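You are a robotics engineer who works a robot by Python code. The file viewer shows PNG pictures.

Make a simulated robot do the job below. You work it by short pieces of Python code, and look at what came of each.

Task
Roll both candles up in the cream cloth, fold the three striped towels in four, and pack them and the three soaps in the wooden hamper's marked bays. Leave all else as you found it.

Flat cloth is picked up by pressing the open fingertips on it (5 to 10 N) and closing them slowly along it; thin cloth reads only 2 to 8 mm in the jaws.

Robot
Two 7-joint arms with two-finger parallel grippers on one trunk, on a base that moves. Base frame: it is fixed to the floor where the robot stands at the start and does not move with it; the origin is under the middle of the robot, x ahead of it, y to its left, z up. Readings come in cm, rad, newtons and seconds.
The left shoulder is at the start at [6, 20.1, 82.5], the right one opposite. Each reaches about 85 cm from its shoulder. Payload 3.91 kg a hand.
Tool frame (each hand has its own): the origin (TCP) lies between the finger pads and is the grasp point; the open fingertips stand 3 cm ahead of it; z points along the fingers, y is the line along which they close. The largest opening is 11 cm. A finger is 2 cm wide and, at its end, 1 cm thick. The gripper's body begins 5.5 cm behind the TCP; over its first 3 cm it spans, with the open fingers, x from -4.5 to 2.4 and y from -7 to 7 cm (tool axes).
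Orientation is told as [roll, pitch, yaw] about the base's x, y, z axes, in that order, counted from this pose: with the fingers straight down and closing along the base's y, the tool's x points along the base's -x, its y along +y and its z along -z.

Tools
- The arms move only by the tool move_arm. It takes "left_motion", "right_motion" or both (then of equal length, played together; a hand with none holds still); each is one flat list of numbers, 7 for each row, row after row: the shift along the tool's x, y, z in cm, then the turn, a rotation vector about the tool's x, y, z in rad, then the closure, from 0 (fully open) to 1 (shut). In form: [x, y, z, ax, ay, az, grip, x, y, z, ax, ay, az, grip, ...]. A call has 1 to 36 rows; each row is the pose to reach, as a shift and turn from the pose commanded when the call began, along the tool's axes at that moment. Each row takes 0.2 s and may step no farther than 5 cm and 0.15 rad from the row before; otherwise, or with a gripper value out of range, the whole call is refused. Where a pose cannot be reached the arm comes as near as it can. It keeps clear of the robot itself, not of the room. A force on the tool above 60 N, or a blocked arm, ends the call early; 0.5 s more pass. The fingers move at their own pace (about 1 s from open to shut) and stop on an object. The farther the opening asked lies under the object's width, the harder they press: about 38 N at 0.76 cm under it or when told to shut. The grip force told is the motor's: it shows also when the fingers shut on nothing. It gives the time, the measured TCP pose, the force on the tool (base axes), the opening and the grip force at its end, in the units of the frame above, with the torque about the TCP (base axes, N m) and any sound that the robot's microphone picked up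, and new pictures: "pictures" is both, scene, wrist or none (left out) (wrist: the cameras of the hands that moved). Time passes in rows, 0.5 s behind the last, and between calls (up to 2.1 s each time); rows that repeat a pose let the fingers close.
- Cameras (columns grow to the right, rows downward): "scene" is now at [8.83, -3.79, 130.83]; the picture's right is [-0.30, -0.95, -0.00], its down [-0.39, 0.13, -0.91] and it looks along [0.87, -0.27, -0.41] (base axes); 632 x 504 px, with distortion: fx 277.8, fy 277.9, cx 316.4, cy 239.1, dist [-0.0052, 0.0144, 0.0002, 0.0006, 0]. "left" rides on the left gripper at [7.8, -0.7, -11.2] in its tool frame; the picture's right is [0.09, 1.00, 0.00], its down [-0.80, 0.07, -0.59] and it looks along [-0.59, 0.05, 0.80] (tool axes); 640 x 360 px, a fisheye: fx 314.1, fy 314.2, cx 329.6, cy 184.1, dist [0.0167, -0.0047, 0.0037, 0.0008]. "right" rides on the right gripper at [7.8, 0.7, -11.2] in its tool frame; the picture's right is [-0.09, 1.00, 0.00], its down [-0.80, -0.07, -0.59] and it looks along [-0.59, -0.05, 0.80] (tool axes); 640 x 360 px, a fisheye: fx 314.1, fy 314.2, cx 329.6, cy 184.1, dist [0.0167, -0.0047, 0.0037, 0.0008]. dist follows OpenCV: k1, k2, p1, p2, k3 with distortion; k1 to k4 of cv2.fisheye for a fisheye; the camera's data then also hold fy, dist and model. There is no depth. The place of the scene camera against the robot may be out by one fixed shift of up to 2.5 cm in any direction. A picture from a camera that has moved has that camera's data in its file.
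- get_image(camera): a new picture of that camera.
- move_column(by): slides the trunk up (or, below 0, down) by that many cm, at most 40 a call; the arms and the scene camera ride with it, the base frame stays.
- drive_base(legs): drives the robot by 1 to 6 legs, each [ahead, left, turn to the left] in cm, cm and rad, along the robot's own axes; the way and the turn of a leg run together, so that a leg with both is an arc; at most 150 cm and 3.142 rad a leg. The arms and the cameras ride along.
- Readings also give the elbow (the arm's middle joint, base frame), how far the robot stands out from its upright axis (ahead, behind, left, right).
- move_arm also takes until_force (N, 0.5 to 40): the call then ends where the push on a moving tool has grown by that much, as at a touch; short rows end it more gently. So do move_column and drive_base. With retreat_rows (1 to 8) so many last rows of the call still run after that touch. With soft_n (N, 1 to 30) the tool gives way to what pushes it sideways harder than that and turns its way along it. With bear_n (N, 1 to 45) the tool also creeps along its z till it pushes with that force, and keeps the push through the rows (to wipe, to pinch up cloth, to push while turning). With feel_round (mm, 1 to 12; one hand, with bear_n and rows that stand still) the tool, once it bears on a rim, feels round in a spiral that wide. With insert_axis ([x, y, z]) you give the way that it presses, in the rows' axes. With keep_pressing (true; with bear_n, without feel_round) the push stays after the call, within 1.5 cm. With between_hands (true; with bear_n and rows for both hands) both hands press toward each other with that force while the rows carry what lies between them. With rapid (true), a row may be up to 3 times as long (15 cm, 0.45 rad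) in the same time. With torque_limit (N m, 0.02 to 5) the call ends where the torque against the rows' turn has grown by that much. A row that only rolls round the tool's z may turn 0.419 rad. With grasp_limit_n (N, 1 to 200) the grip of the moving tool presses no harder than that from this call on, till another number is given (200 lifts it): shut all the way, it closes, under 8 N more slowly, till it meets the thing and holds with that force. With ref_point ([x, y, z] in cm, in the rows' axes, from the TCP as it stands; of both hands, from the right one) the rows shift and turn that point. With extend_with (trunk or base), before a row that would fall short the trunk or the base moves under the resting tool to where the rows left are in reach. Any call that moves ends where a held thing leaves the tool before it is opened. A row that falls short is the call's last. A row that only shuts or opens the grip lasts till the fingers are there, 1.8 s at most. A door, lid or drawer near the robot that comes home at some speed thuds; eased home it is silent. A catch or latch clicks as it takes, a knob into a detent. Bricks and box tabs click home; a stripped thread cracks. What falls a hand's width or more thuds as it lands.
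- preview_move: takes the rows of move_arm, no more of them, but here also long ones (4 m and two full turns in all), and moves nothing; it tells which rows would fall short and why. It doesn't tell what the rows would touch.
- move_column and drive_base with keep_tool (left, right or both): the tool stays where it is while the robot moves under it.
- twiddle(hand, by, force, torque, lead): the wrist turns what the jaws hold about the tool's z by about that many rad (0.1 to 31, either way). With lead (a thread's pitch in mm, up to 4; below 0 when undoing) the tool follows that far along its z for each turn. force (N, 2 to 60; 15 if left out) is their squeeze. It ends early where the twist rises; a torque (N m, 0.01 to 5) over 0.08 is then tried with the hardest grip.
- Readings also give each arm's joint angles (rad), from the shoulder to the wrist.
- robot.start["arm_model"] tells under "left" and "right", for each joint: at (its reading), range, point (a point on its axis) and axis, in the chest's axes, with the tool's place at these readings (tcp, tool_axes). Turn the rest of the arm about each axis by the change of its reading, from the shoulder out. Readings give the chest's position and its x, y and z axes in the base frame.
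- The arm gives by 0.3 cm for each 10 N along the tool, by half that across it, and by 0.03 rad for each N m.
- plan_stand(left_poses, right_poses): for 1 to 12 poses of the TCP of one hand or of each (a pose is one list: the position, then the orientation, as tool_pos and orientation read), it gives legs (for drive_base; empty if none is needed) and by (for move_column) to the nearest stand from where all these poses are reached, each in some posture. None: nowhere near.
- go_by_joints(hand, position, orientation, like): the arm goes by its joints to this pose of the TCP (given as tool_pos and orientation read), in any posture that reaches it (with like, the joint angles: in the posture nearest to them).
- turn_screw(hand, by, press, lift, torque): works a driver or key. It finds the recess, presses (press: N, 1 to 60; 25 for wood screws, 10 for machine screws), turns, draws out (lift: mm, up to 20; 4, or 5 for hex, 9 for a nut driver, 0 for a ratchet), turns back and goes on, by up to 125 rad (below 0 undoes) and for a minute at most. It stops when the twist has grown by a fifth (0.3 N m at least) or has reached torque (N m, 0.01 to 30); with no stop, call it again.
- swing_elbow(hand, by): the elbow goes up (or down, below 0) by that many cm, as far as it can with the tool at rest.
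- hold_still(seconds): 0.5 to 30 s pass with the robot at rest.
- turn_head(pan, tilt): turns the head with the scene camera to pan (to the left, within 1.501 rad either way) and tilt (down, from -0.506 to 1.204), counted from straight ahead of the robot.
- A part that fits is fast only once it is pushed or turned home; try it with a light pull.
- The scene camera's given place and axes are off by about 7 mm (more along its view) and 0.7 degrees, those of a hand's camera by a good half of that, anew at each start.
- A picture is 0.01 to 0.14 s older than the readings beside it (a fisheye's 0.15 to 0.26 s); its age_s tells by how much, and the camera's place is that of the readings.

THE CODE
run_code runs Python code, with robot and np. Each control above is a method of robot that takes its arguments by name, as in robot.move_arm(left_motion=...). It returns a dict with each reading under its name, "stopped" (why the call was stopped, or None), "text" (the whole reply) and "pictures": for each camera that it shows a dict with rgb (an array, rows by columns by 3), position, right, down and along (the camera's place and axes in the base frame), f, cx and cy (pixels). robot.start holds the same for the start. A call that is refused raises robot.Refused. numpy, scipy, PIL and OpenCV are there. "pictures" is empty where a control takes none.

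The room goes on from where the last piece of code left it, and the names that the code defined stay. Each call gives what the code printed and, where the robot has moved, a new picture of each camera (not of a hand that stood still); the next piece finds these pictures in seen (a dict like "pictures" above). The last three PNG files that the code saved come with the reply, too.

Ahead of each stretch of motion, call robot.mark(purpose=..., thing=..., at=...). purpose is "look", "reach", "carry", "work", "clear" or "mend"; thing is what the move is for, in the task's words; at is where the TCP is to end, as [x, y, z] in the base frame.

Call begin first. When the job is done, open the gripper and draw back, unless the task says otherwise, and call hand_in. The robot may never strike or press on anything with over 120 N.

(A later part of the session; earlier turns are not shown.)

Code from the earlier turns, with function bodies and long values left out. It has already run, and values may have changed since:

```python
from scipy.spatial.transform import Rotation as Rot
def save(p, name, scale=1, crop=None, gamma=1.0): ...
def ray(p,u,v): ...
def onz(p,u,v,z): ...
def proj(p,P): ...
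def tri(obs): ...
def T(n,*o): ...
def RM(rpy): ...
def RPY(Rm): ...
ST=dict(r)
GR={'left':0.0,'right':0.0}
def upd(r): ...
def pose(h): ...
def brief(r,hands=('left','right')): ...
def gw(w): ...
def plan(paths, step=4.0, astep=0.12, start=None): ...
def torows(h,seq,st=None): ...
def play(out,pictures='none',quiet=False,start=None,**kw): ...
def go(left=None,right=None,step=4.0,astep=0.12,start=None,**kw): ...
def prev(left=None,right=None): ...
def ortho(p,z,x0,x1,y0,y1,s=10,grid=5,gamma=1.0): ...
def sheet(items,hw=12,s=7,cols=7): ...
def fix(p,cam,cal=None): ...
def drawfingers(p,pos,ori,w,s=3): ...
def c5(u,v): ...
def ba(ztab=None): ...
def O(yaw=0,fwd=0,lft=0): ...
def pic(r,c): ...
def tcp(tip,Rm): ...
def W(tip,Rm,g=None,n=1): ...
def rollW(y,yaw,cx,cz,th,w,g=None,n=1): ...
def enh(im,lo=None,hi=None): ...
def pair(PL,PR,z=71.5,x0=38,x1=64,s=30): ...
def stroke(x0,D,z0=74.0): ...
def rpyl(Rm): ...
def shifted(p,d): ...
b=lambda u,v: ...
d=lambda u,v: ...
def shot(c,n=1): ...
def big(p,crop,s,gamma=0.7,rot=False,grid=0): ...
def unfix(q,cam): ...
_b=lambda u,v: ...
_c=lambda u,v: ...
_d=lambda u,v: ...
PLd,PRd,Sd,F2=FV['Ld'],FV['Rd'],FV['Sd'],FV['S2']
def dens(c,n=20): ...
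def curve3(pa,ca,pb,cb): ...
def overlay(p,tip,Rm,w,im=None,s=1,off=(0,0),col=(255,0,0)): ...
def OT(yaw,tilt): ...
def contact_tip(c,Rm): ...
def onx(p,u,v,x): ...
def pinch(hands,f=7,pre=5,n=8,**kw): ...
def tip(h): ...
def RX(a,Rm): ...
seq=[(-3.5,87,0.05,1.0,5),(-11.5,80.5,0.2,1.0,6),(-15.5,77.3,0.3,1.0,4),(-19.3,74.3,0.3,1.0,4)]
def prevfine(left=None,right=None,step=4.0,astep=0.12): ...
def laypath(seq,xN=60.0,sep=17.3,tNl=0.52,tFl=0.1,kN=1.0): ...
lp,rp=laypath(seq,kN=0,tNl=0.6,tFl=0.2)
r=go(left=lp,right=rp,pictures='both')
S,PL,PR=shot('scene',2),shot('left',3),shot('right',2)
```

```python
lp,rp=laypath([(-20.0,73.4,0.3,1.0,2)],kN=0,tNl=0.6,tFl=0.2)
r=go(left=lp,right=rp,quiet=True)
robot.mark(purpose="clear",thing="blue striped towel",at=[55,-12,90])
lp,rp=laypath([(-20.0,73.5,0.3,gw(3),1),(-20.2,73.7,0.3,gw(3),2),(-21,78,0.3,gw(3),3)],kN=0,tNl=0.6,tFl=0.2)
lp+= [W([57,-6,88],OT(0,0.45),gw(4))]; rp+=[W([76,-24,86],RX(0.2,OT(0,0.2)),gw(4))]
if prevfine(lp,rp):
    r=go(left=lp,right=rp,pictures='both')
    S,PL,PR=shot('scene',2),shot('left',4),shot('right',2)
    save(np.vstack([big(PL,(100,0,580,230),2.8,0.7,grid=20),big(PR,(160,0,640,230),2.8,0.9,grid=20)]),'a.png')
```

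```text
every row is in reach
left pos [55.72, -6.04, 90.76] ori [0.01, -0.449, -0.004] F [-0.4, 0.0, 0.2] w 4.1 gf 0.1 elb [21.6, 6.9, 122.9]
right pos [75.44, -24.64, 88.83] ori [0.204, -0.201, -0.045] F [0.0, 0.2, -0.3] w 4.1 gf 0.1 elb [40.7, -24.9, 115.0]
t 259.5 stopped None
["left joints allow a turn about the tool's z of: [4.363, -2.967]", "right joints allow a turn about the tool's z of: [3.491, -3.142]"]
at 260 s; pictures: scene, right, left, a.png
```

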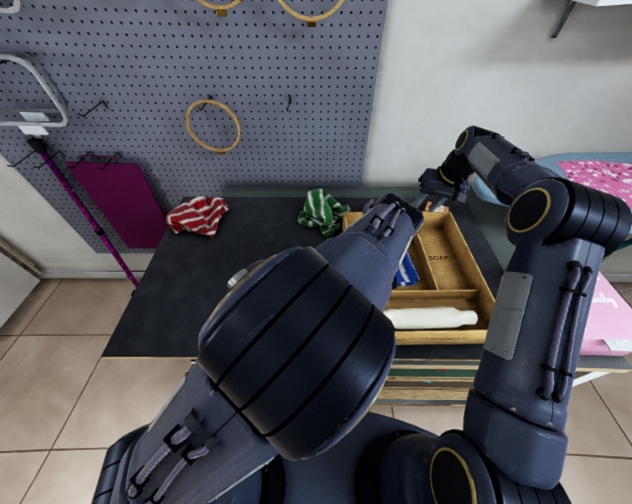

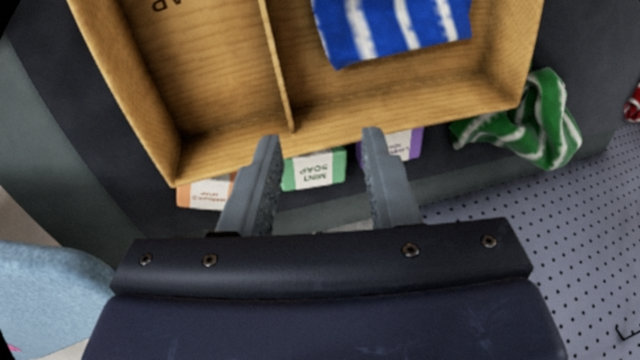

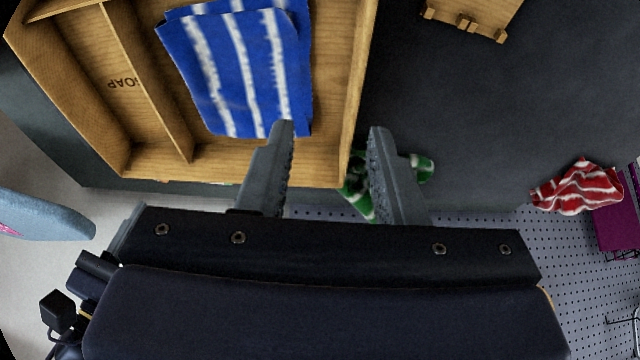

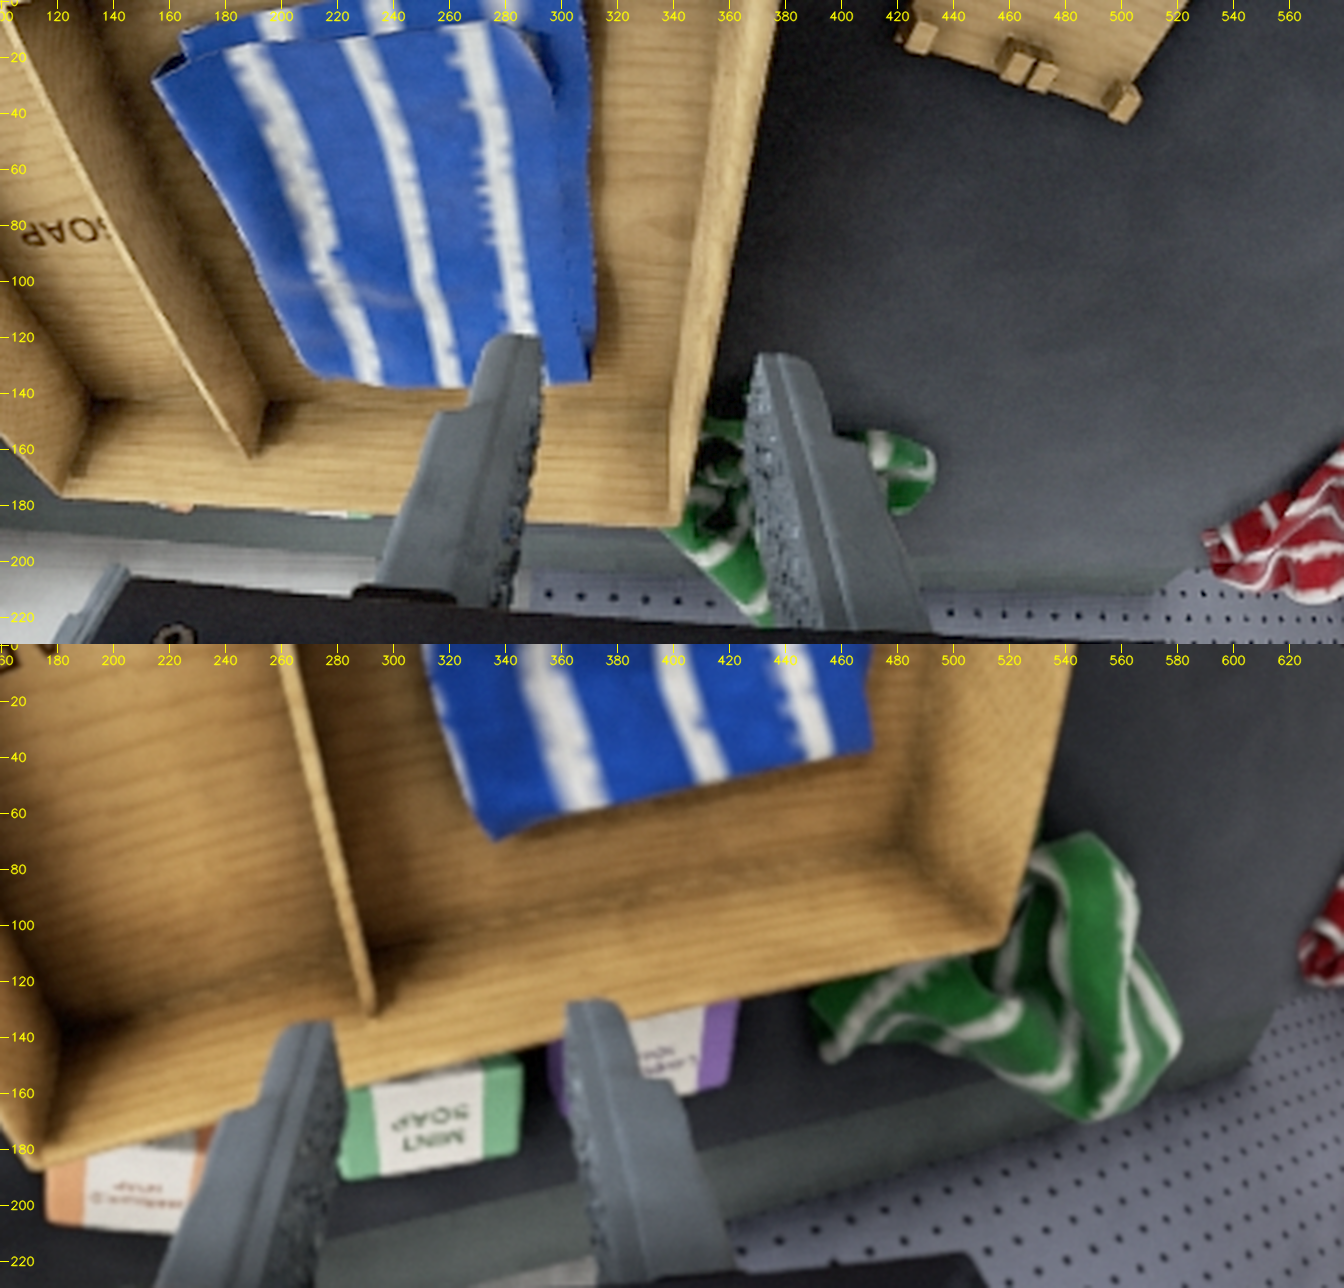

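```python
BL1,BR1=PL,PR
save(np.hstack([ortho(PRd,71.4,74,98,-8,18,28,2,0.8),ortho(PLd,71.4,74,98,-8,18,28,2,0.6)]),'a.png')
save(big(PRd,(95,10,245,160),6,0.8,grid=10),'b.png')
```

```text
at 260 s; pictures: a.png, b.png
```

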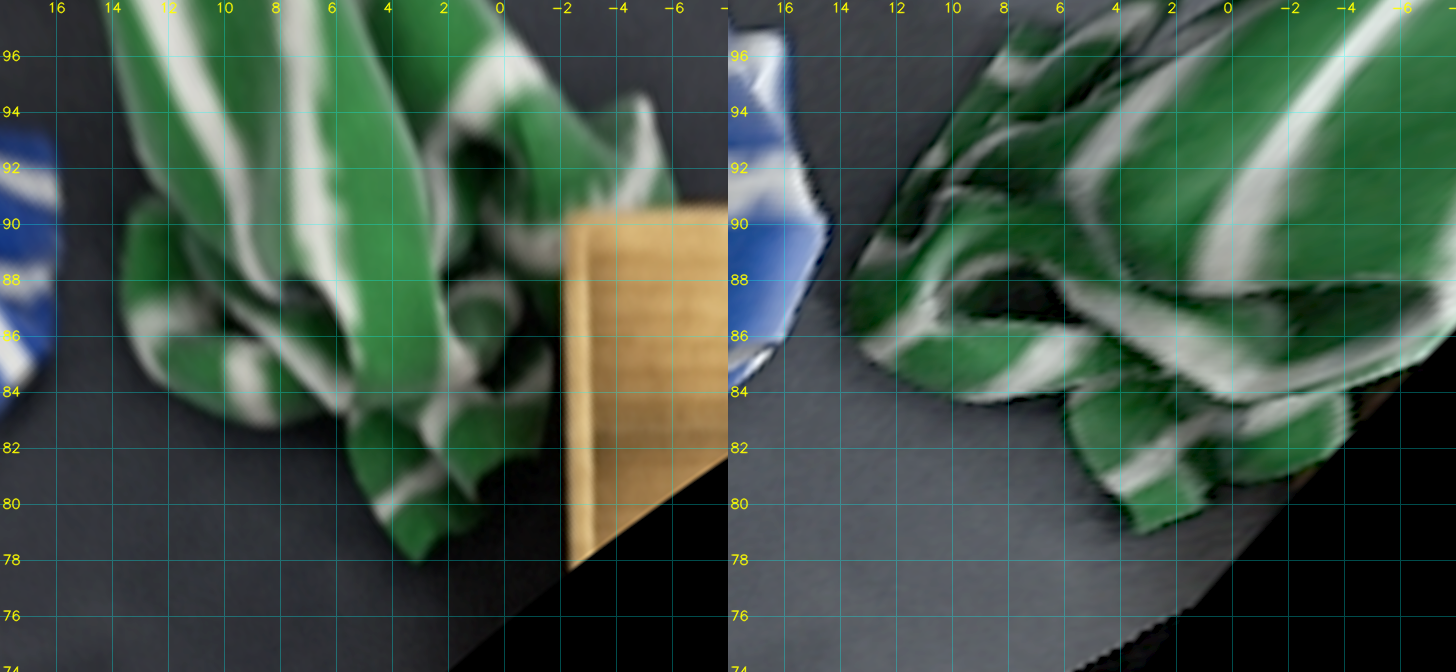

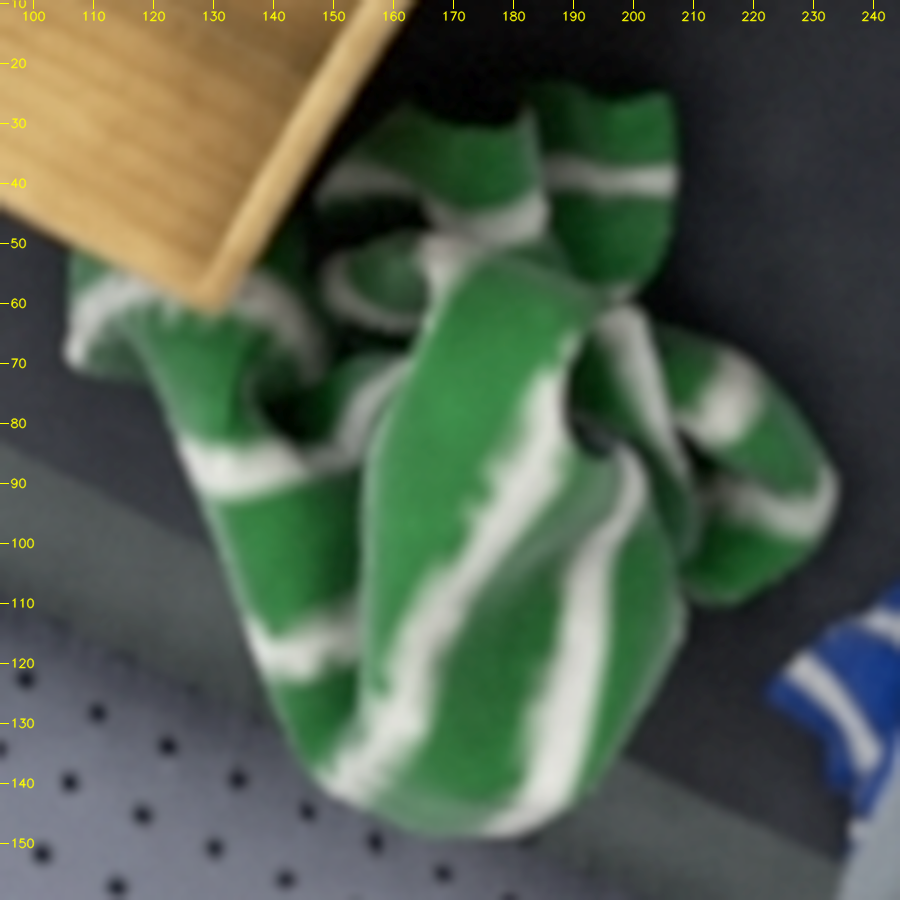

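```python
Rg=OT(-1.04,0.35); w=3.4
e1=np.array([0.86,0.5]); e2=np.array([0.5,-0.86]); G1=np.array([78.3,3.2])
tipg=contact_tip([*(G1+1.5*e1+0.7*e2),71.45],Rg)
robot.mark(purpose="reach",thing="green striped towel's corner",at=list(tcp(tipg,Rg)))
r=upd(robot.drive_base(legs=[[0,17,0]])); print(r['robot x, y, heading'],r['stopped'])
lp=[W([60,30,88],OT(-0.3,0.45),gw(3.4)),W([64,40,86],OT(-0.7,0.45),gw(3.4))]
rp=[W([77,2,85],OT(-0.6,0.3),gw(w)),W(tipg-5*Rg[:,2],Rg,gw(w))]
if prevfine(lp+[lp[-1]],rp+[W(tipg,Rg)]):
    r=go(left=lp,right=rp,step=3.5,pictures='both')
    S,PL,PR=shot('scene',2),shot('left',3),shot('right',2)
    im=big(PR,(150,0,490,230),4,0.8,grid=20); save(overlay(PR,tipg,Rg,w,im,4,(150,0)),'a.png')
```

```text
[8.42, 21.37, 0.006] None
every row is in reach
left pos [62.96, 40.95, 88.61] ori [-0.002, -0.452, -0.698] F [-0.1, -0.4, 0.5] w 3.51 gf 0.0 elb [30.1, 49.8, 124.5]
right pos [79.06, 4.99, 79.34] ori [-0.005, -0.351, -1.033] F [-0.1, 0.0, -0.3] w 3.51 gf 0.0 elb [45.6, 8.6, 108.0]
t 264.1 stopped None
["left joints allow a turn about the tool's z of: [2.967, -4.538]", "right joints allow a turn about the tool's z of: [1.92, -4.363]"]
at 264 s; pictures: scene, right, left, a.png
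```

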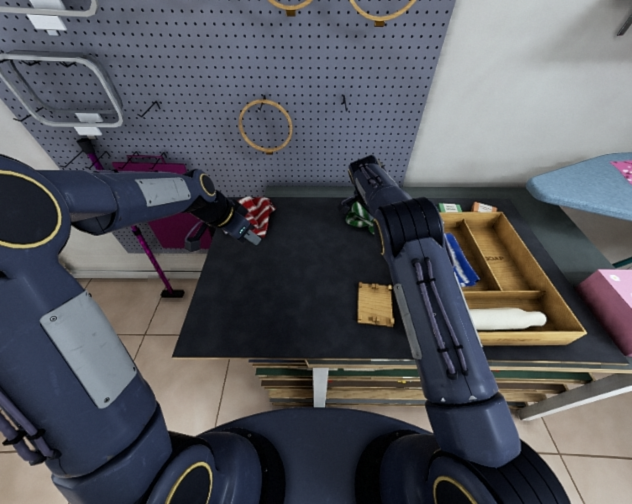

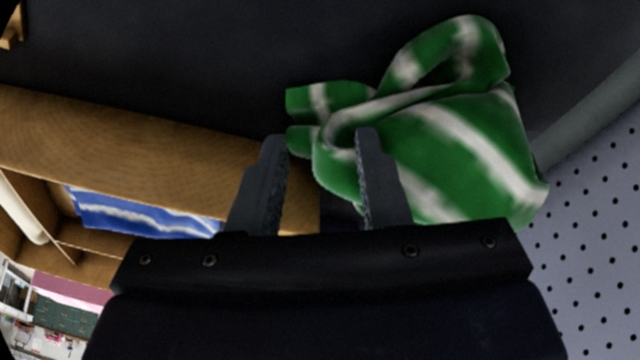

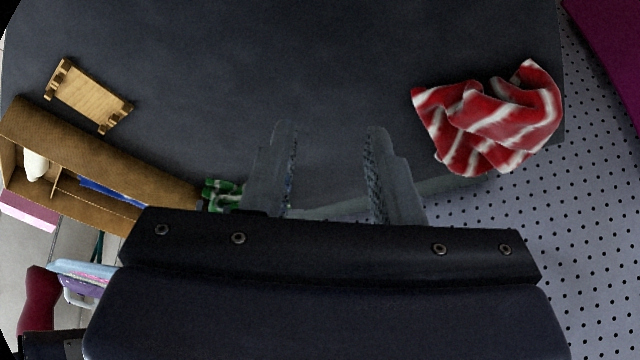

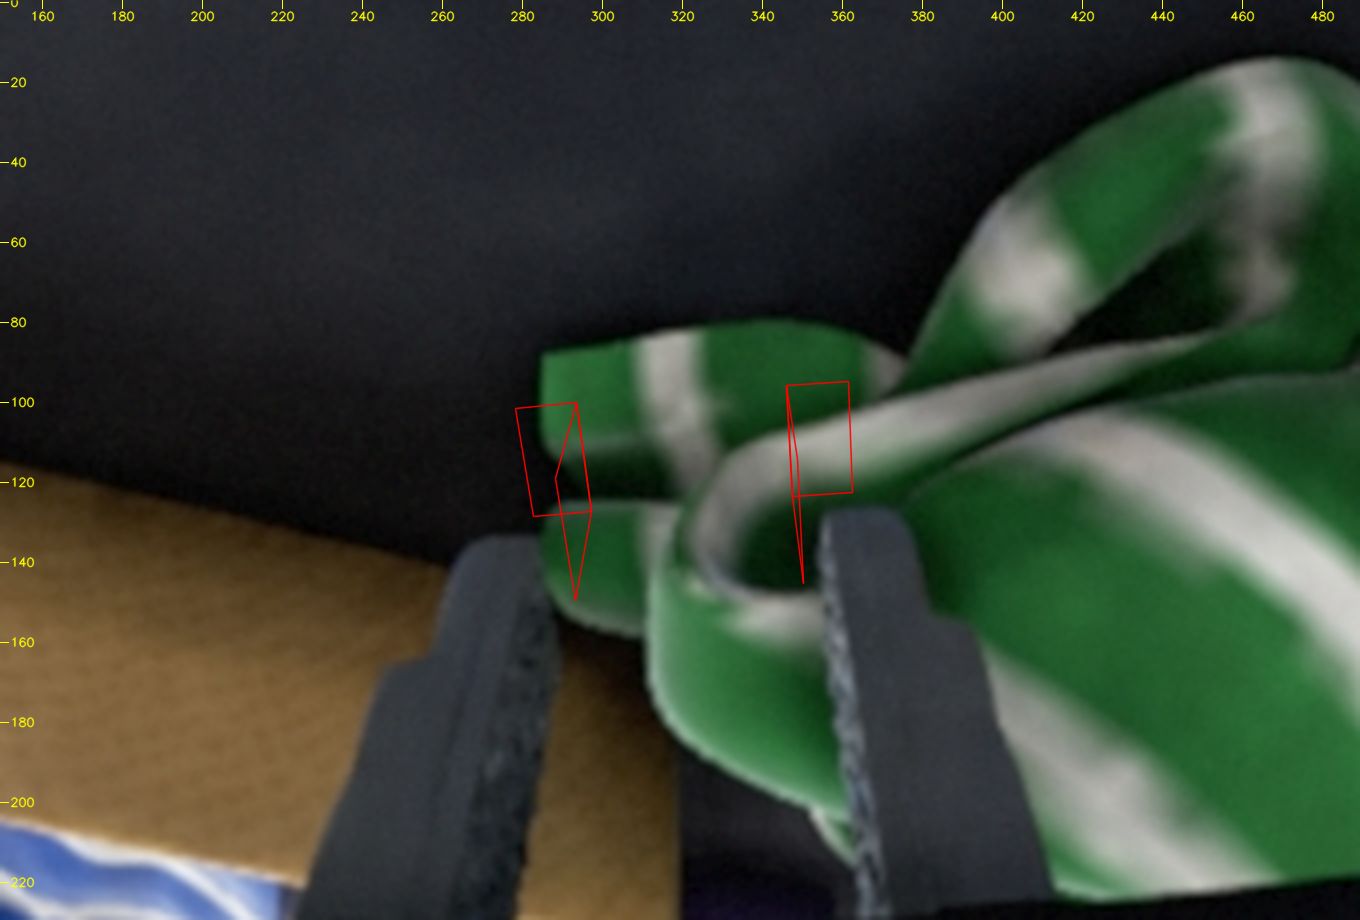

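```python
def cornerpinch(p,uv,yaw,tilt,side,w=3.0,inset=0.6,out=0.15,z=71.4):
    """side=+1: cloth lies toward tool +y of the corner"""
    C=onz(p,*uv,z); Rm=OT(yaw,tilt); ey=Rm[:,1]; ef=np.array([np.cos(yaw),np.sin(yaw),0])
    c=C+side*ey*(w/2-out)+ef*inset; c[2]=z+0.05
    return C,contact_tip(c,Rm),Rm
w=3.0
C,tipg,Rg=cornerpinch(PR,(285,87.5),-1.0,0.35,+1,w,0.55); print(C,tipg)
im=big(PR,(150,0,490,230),3,0.8,grid=20); save(overlay(PR,tipg,Rg,w,im,3,(150,0)),'a.png')
ef=np.array([np.cos(-1.0),np.sin(-1.0),0])
r=go(right=[W(tipg-2.5*Rg[:,2]-0.8*ef,Rg,gw(w),2),W(tipg-0.35*Rg[:,2],Rg,gw(w),2)],quiet=True)
r=pinch(['right'],f=6,n=5,pre=4,pictures='wrist')
```

```text
[77.61  3.21 71.4 ] [79.55  2.69 71.79]
right pos [79.24, 3.37, 74.6] ori [0.005, -0.356, -1.007] F [0.3, 1.2, 6.1] w 0.22 gf 37.9 elb [46.4, 7.9, 106.1]
t 270.1 stopped None
["right joints allow a turn about the tool's z of: [1.92, -4.363]"]
at 270 s; pictures: scene, right, a.png
```

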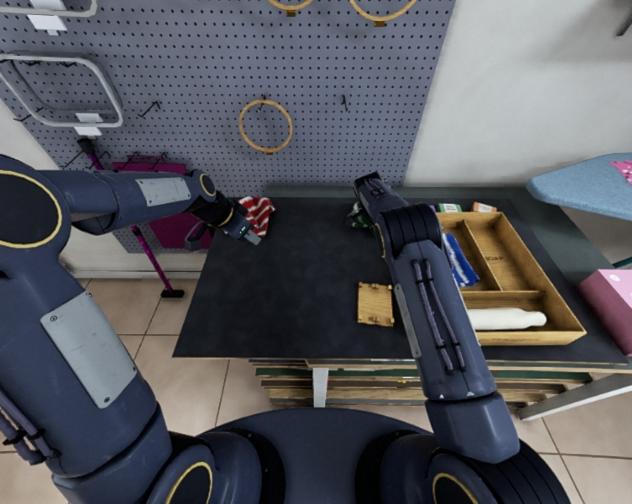

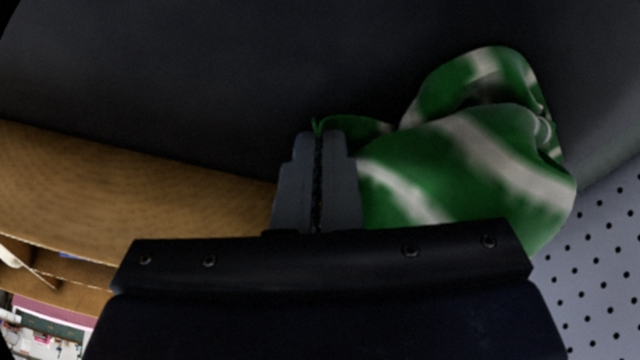

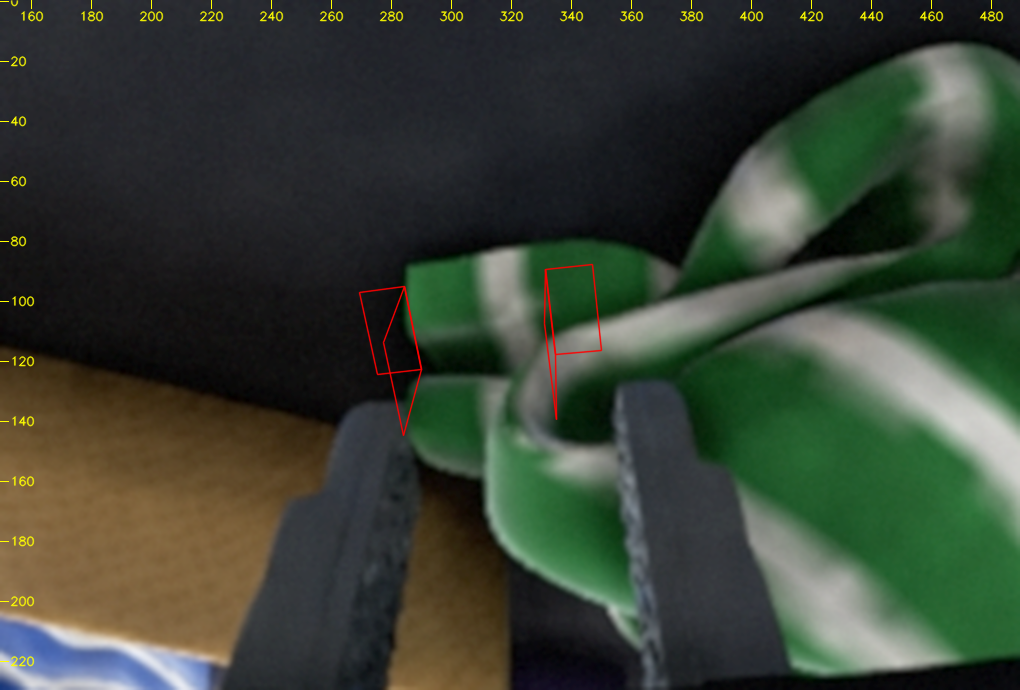

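```python
robot.mark(purpose="work",thing="green striped towel: draw it out",at=[50,25,81])
t=tip('right')
rp=[W(t+[-1,1,2.5],Rg,1.0,3),W([66,17,78],OT(-0.85,0.35),1.0),W([50,25,78],OT(-0.6,0.3),1.0)]
lp=[W([64,42,87],OT(-0.7,0.45),gw(3.4)),W([64,46,88],OT(-0.7,0.45)),W([68,42,87],OT(-0.8,0.45))]
if prevfine(lp,rp,2.5):
    r=go(left=lp,right=rp,step=2.5,pictures='both')
    S,PL,PR=shot('scene',3),shot('left',4),shot('right',2)
    save(big(PL,(100,0,440,230),4,0.6,grid=20),'a.png')
    save(big(S,(260,180,420,320),7,0.7,grid=10),'b.png')
```

```text
every row is in reach
left pos [67.08, 42.95, 89.66] ori [0.0, -0.454, -0.796] F [-0.1, 0.2, -0.1] w 3.51 gf 0.2 elb [32.9, 50.2, 122.7]
right pos [49.2, 25.37, 80.68] ori [-0.002, -0.29, -0.602] F [0.4, 0.0, -0.5] w 0.22 gf 37.8 elb [26.3, 17.1, 123.3]
t 274.4 stopped None
["left joints allow a turn about the tool's z of: [2.793, -4.538]", "right joints allow a turn about the tool's z of: [2.443, -5.236]"]
at 274 s; pictures: scene, right, left, a.png, b.png
```

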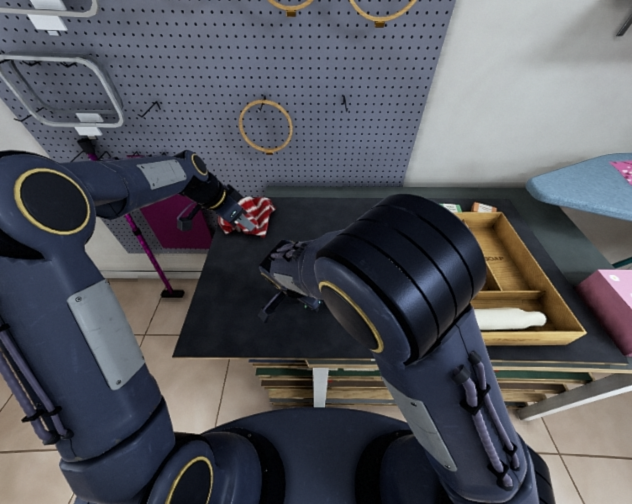

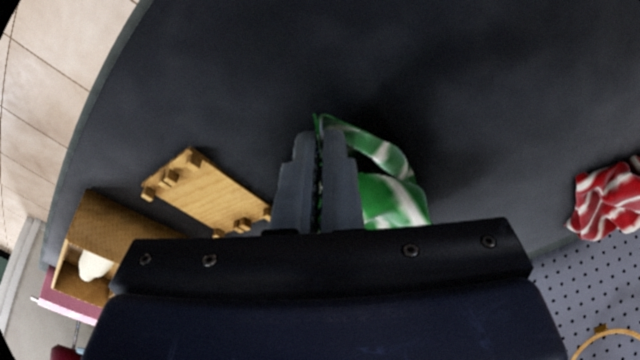

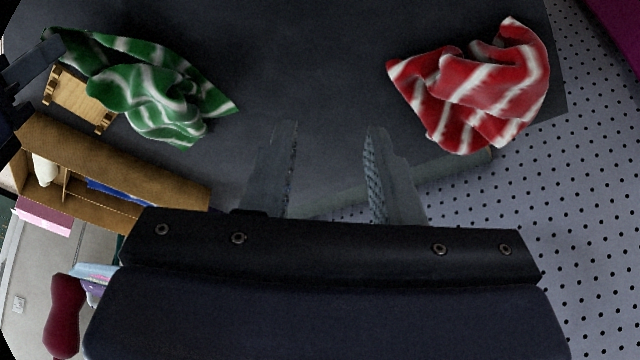

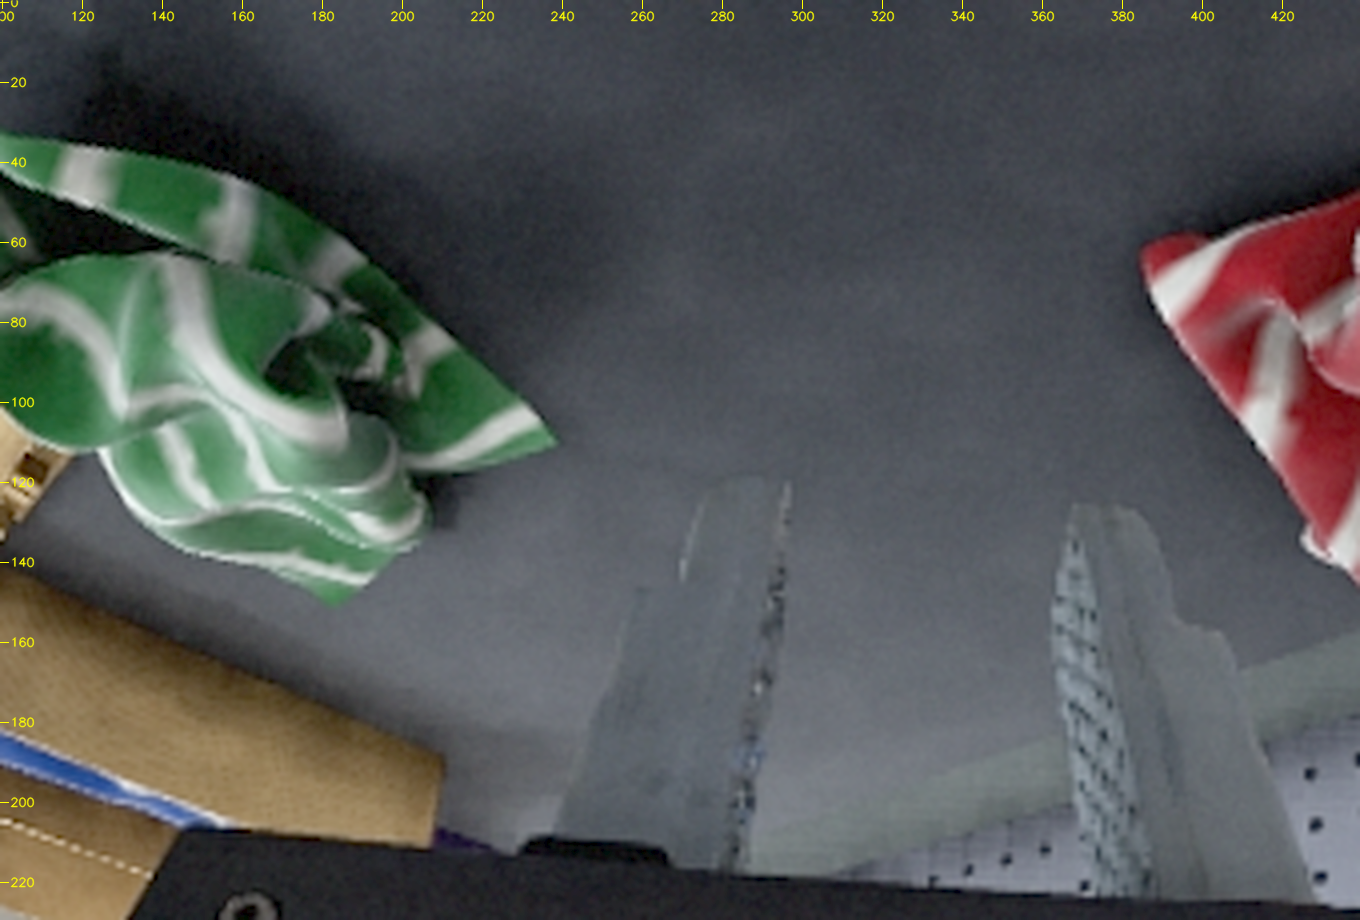

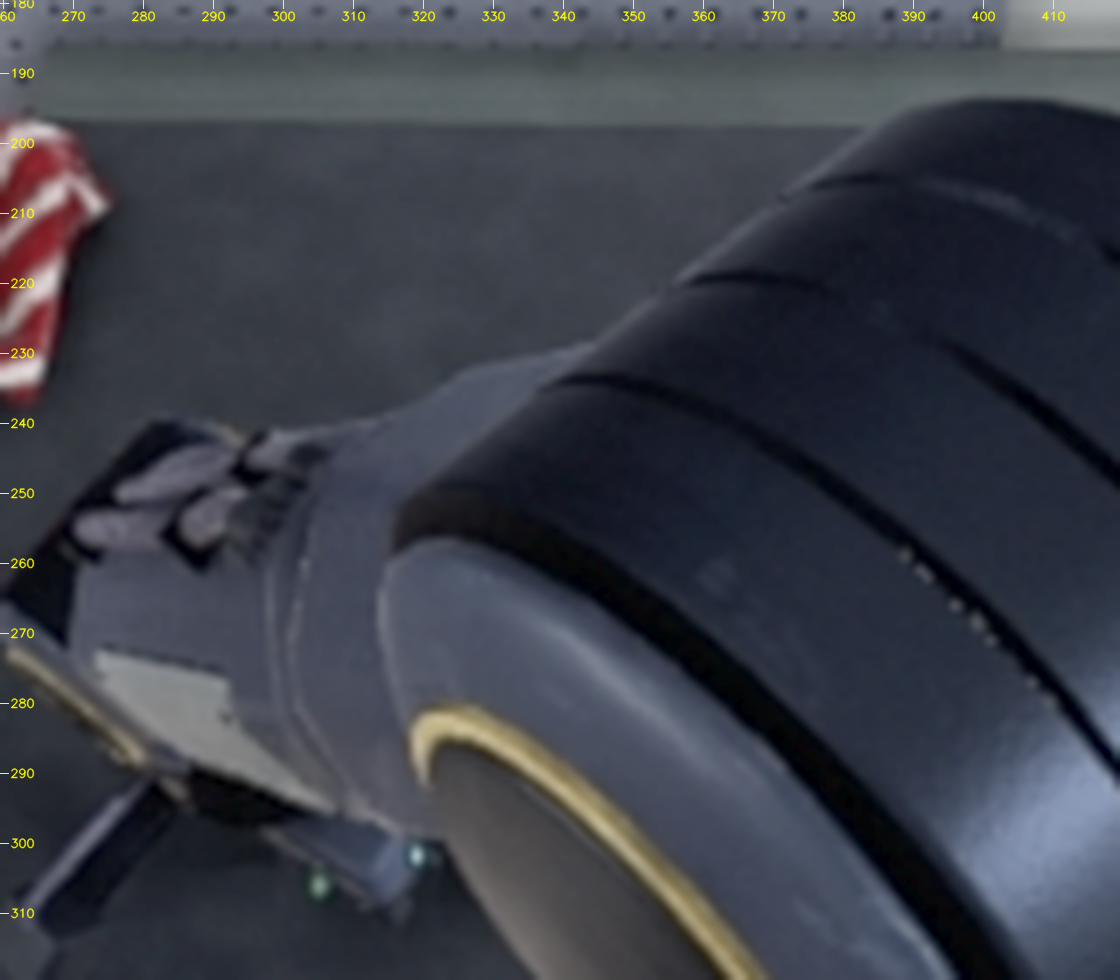

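```python
print(tip('left'), tip('right'), GR)
PS=shot('scene',3); PL=shot('left',3); PR=shot('right',3)
save(big(PS,(0,0,632,504),2),'s.png')
save(big(PL,(0,0,640,360),2),'l.png')
save(big(PR,(0,0,640,360),2),'r.png')
```

```text
[68.   42.01 86.96] [49.9  24.88 77.81] {'left': 0.6909090909090909, 'right': 1.0}
at 274 s; pictures: s.png, l.png, r.png
```

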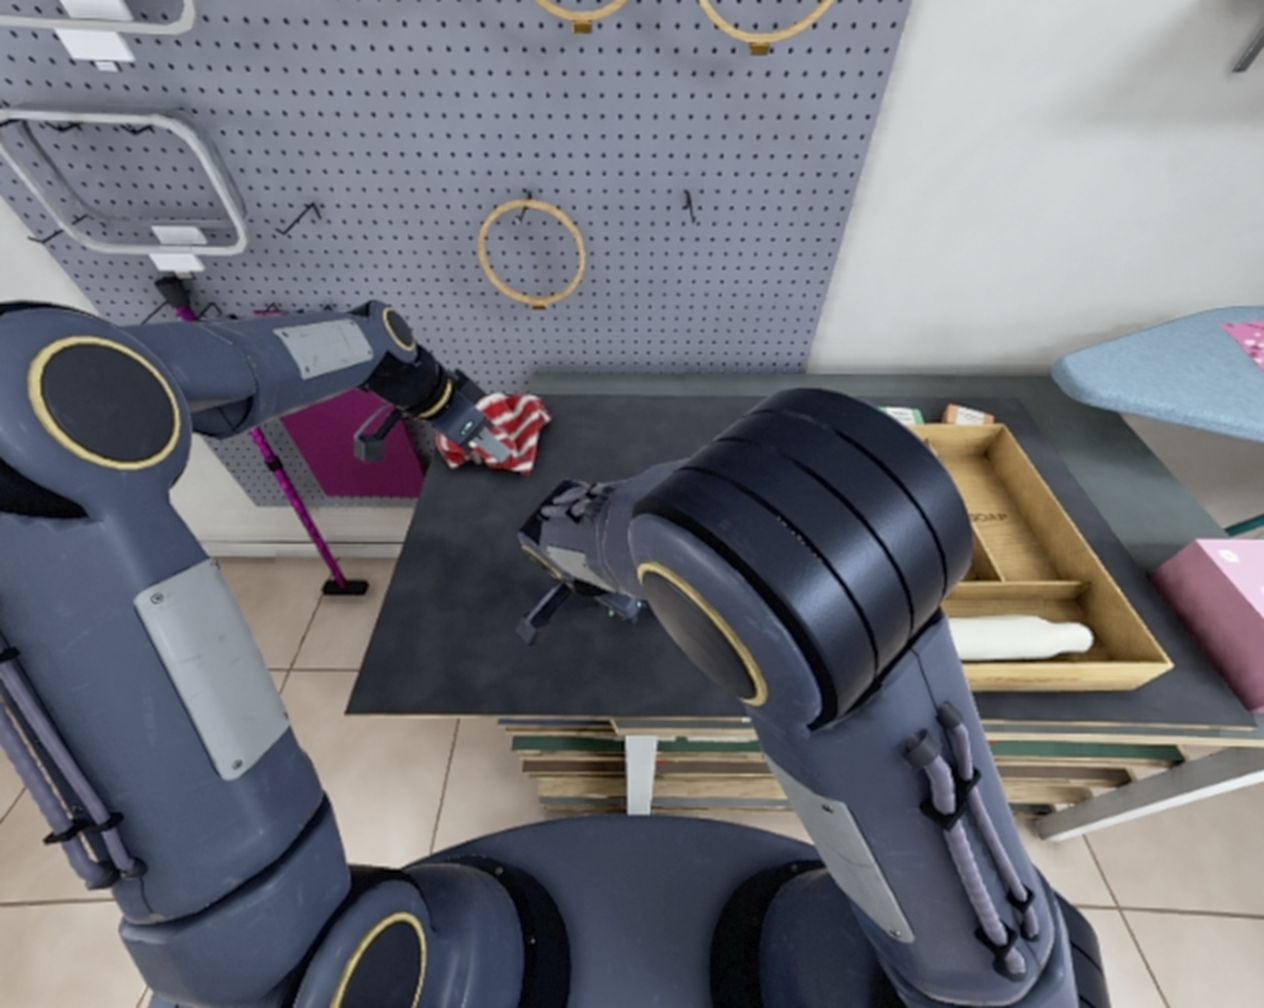

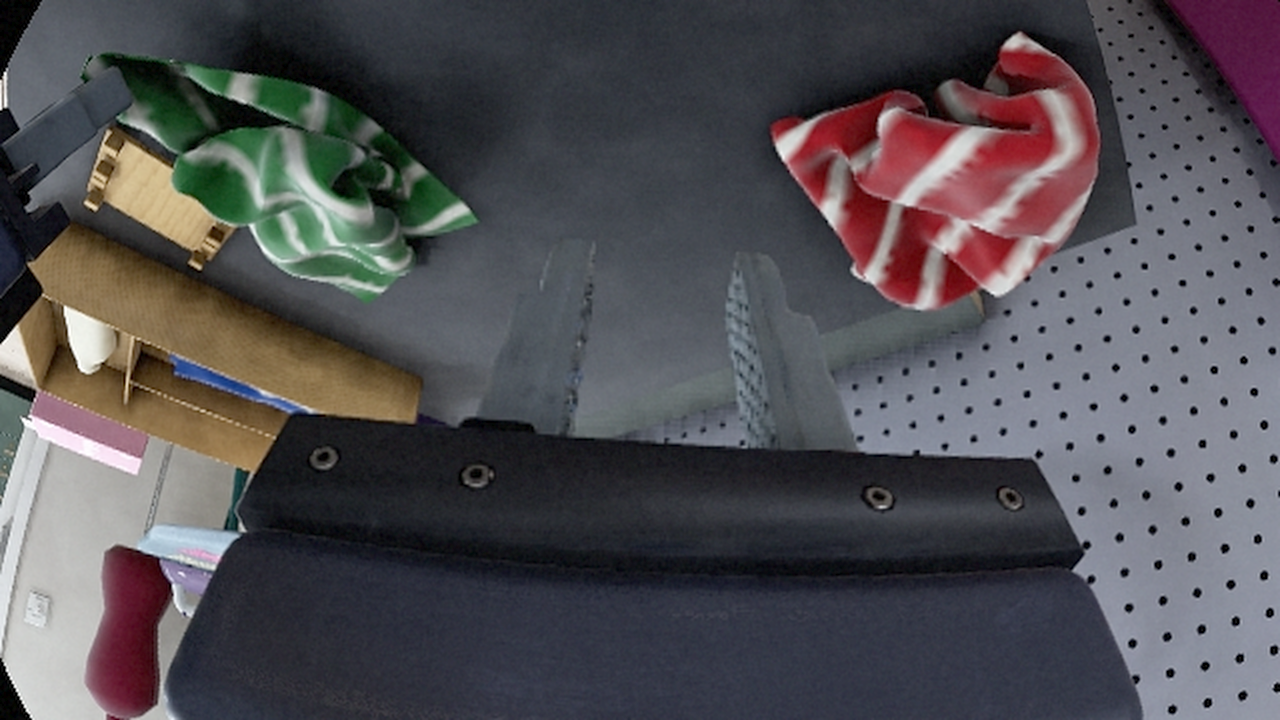

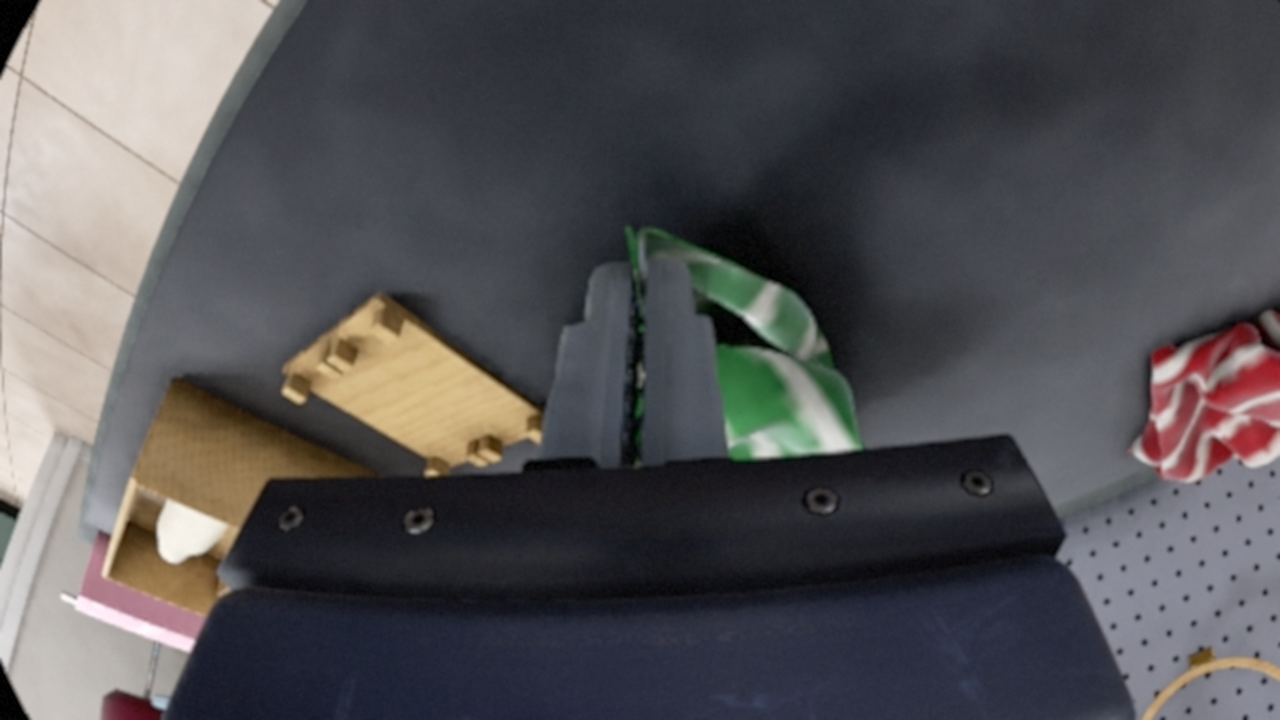

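```python
print(onz(PL,238.5,110,71.4),onz(PL,210,82,71.4),onz(PL,185,62,71.4),onz(PL,205,117,71.4))
save(ortho(PL,71.4,45,100,-5,60,s=14,gamma=0.7),'o.png')
save(big(PL,(30,10,260,170),5,grid=10),'l.png')
save(big(PL,(370,0,570,170),5,grid=10),'r.png')
print(ST.keys() if isinstance(ST,dict) else ST)
```

```text
[72.25 22.38 71.4 ] [66.85 24.03 71.4 ] [62.99 24.69 71.4 ] [69.89 17.71 71.4 ]
dict_keys(['stopped', 'text', 'time', 'left_tool_pos', 'left_orientation', 'left_wrist_force', 'left_torque', 'left_gripper_width', 'left_finger_force', 'left_joint angles', 'left_elbow', 'right_tool_pos', 'right_orientation', 'right_wrist_force', 'right_torque', 'right_gripper_width', 'right_finger_force', 'right_joint angles', 'right_elbow', 'trunk travel left (down, up)', 'robot x, y, heading', 'stands out', 'chest position', 'chest axes', 'head pan, tilt', 'pictures', "left joints allow a turn about the tool's z of", "right joints allow a turn about the tool's z of", 'left_mean force', 'right_mean force', 'stopped in row 7 (right hand)', 'stopped in row 10 (right hand)', 'stopped in row 9 (right hand)', 'left hand out of reach, approached as far as the arm can'])
at 274 s; pictures: o.png, l.png, r.png
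```

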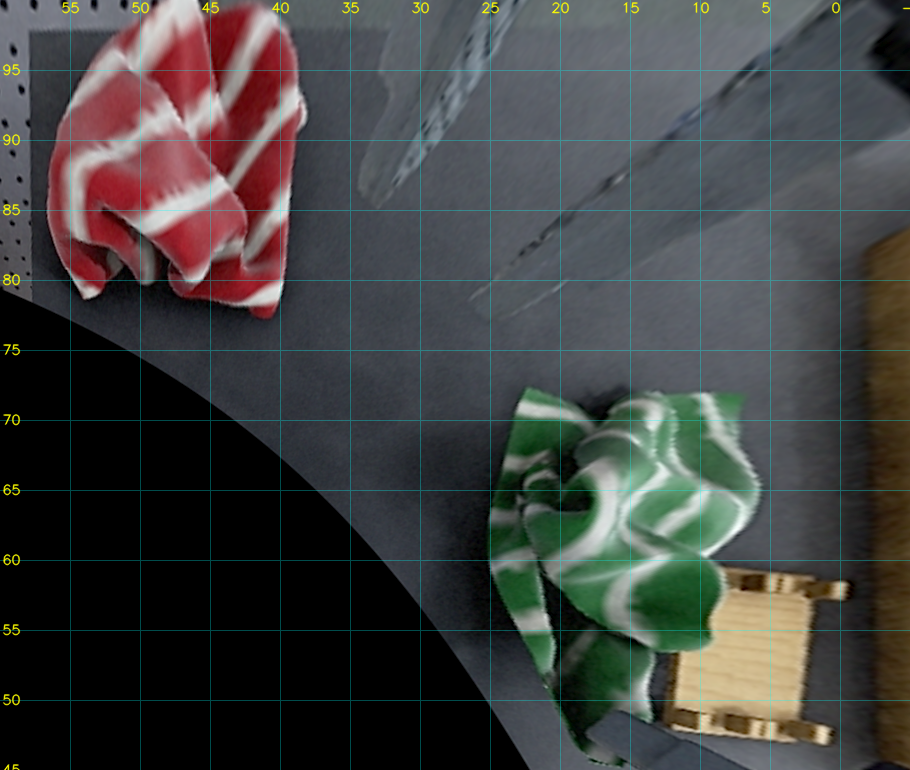

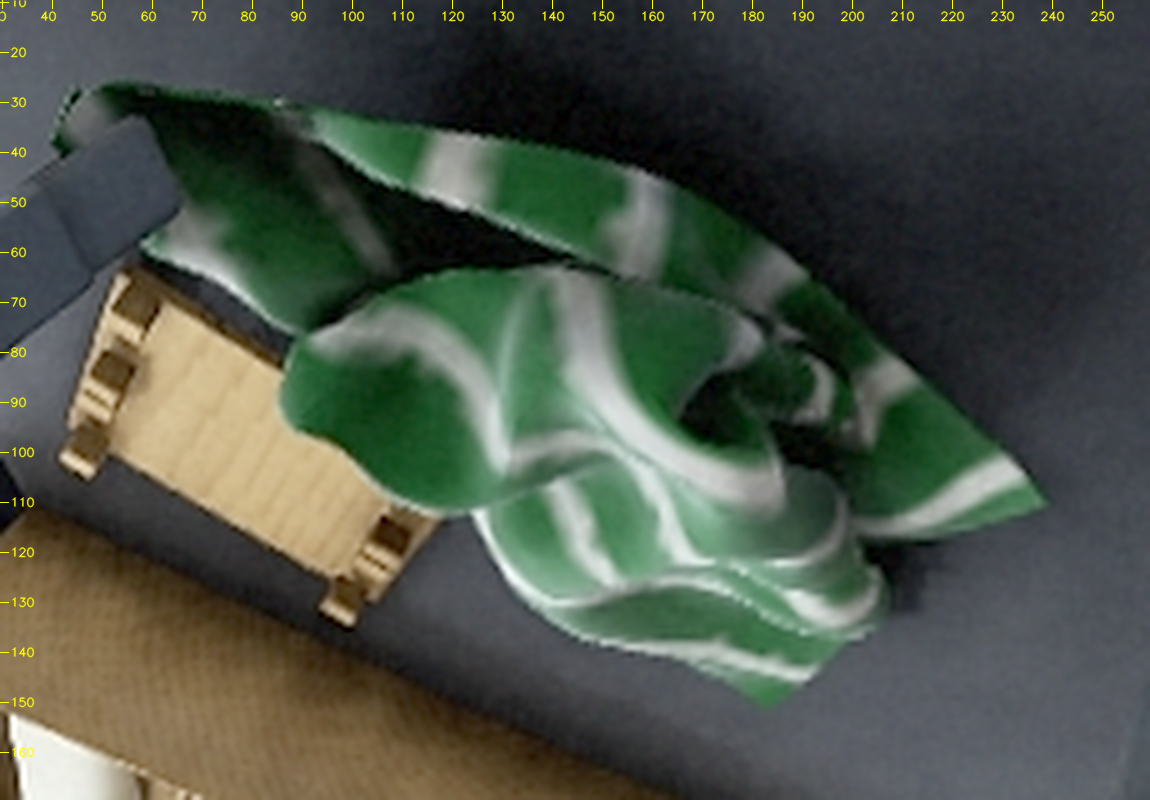

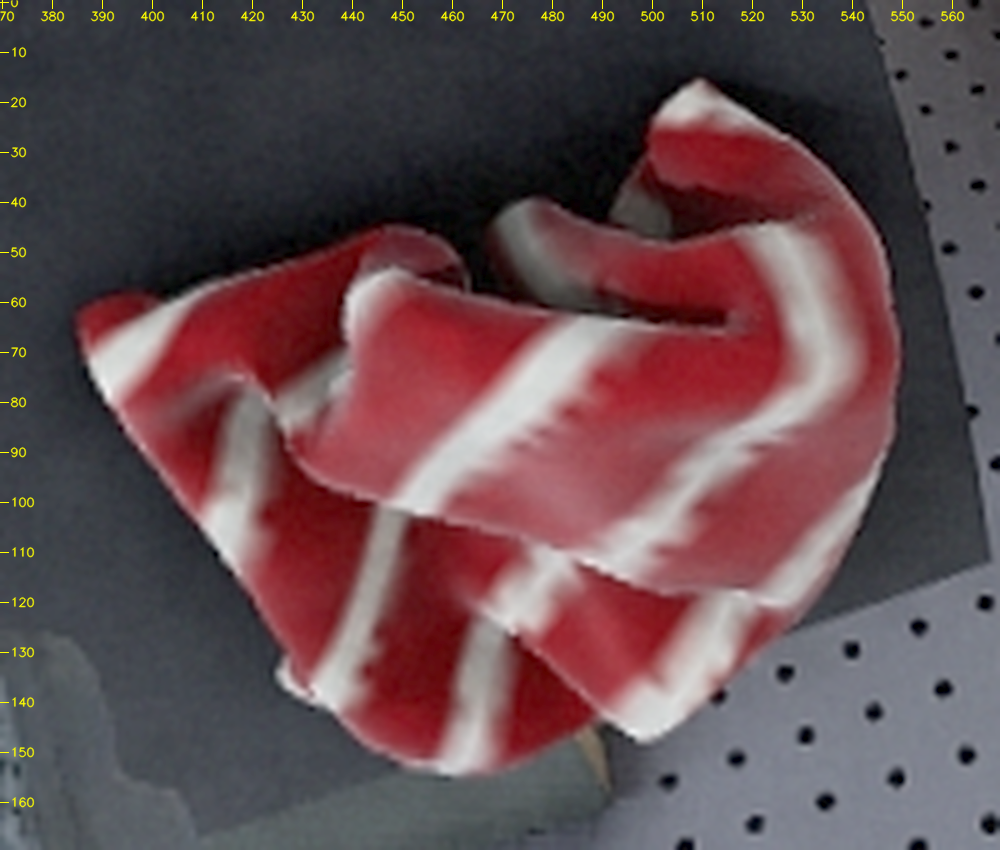

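```python
for yaw in(-1.5,-1.7,-1.85):
    C,tp,Rm=cornerpinch(PL,(238.5,110),yaw,0.4,-1)
    print(yaw,C,tp)
    prevfine(left=[W(tp+[0,2,5],Rm,gw(3.0)),W(tp,Rm,gw(3.0))])
print(ST['left_joint angles'],ST["left joints allow a turn about the tool's z of"])
```

```text
-1.5 [72.25 22.38 71.4 ] [71.01 20.77 71.84]
every row is in reach
-1.7 [72.25 22.38 71.4 ] [70.71 21.05 71.84]
every row is in reach
-1.85 [72.25 22.38 71.4 ] [70.53 21.29 71.84]
every row is in reach
[-0.101, 0.572, -0.22, 1.477, 0.175, 0.796, -1.025] [2.793, -4.538]
at 274 s; pictures: scene
```

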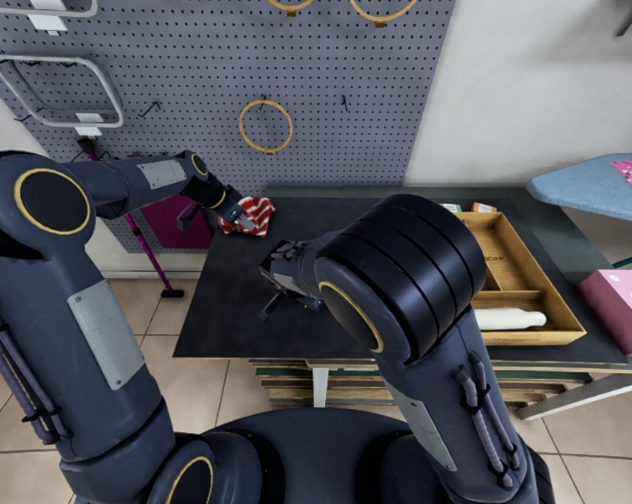

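```python
C,tp,Rm=cornerpinch(PL,(238.5,110),-1.75,0.4,-1)
PL0=PL
robot.mark(purpose="reach",thing="green towel's second corner",at=list(tcp(tp,Rm)))
r=go(left=[W(tp-Rm[:,2]*5.0,Rm,gw(3.0))],step=3.5,astep=0.12)
PL=shot('left',3)
im=big(PL,(220,20,460,220),4,grid=10); overlay(PL,tp,Rm,3.0,im,4,(220,20)); save(im,'l.png')
print(proj(PL,[C]))
```

```text
left pos [71.2, 24.14, 79.21] ori [-0.005, -0.394, -1.754] F [0.1, 0.0, -0.1] w 3.21 gf 0.0 elb [45.3, 42.0, 109.79]
t 276.7 stopped None
["left joints allow a turn about the tool's z of: [1.571, -3.316]"]
[[355.38  83.02]]
at 277 s; pictures: scene, left, l.png
```

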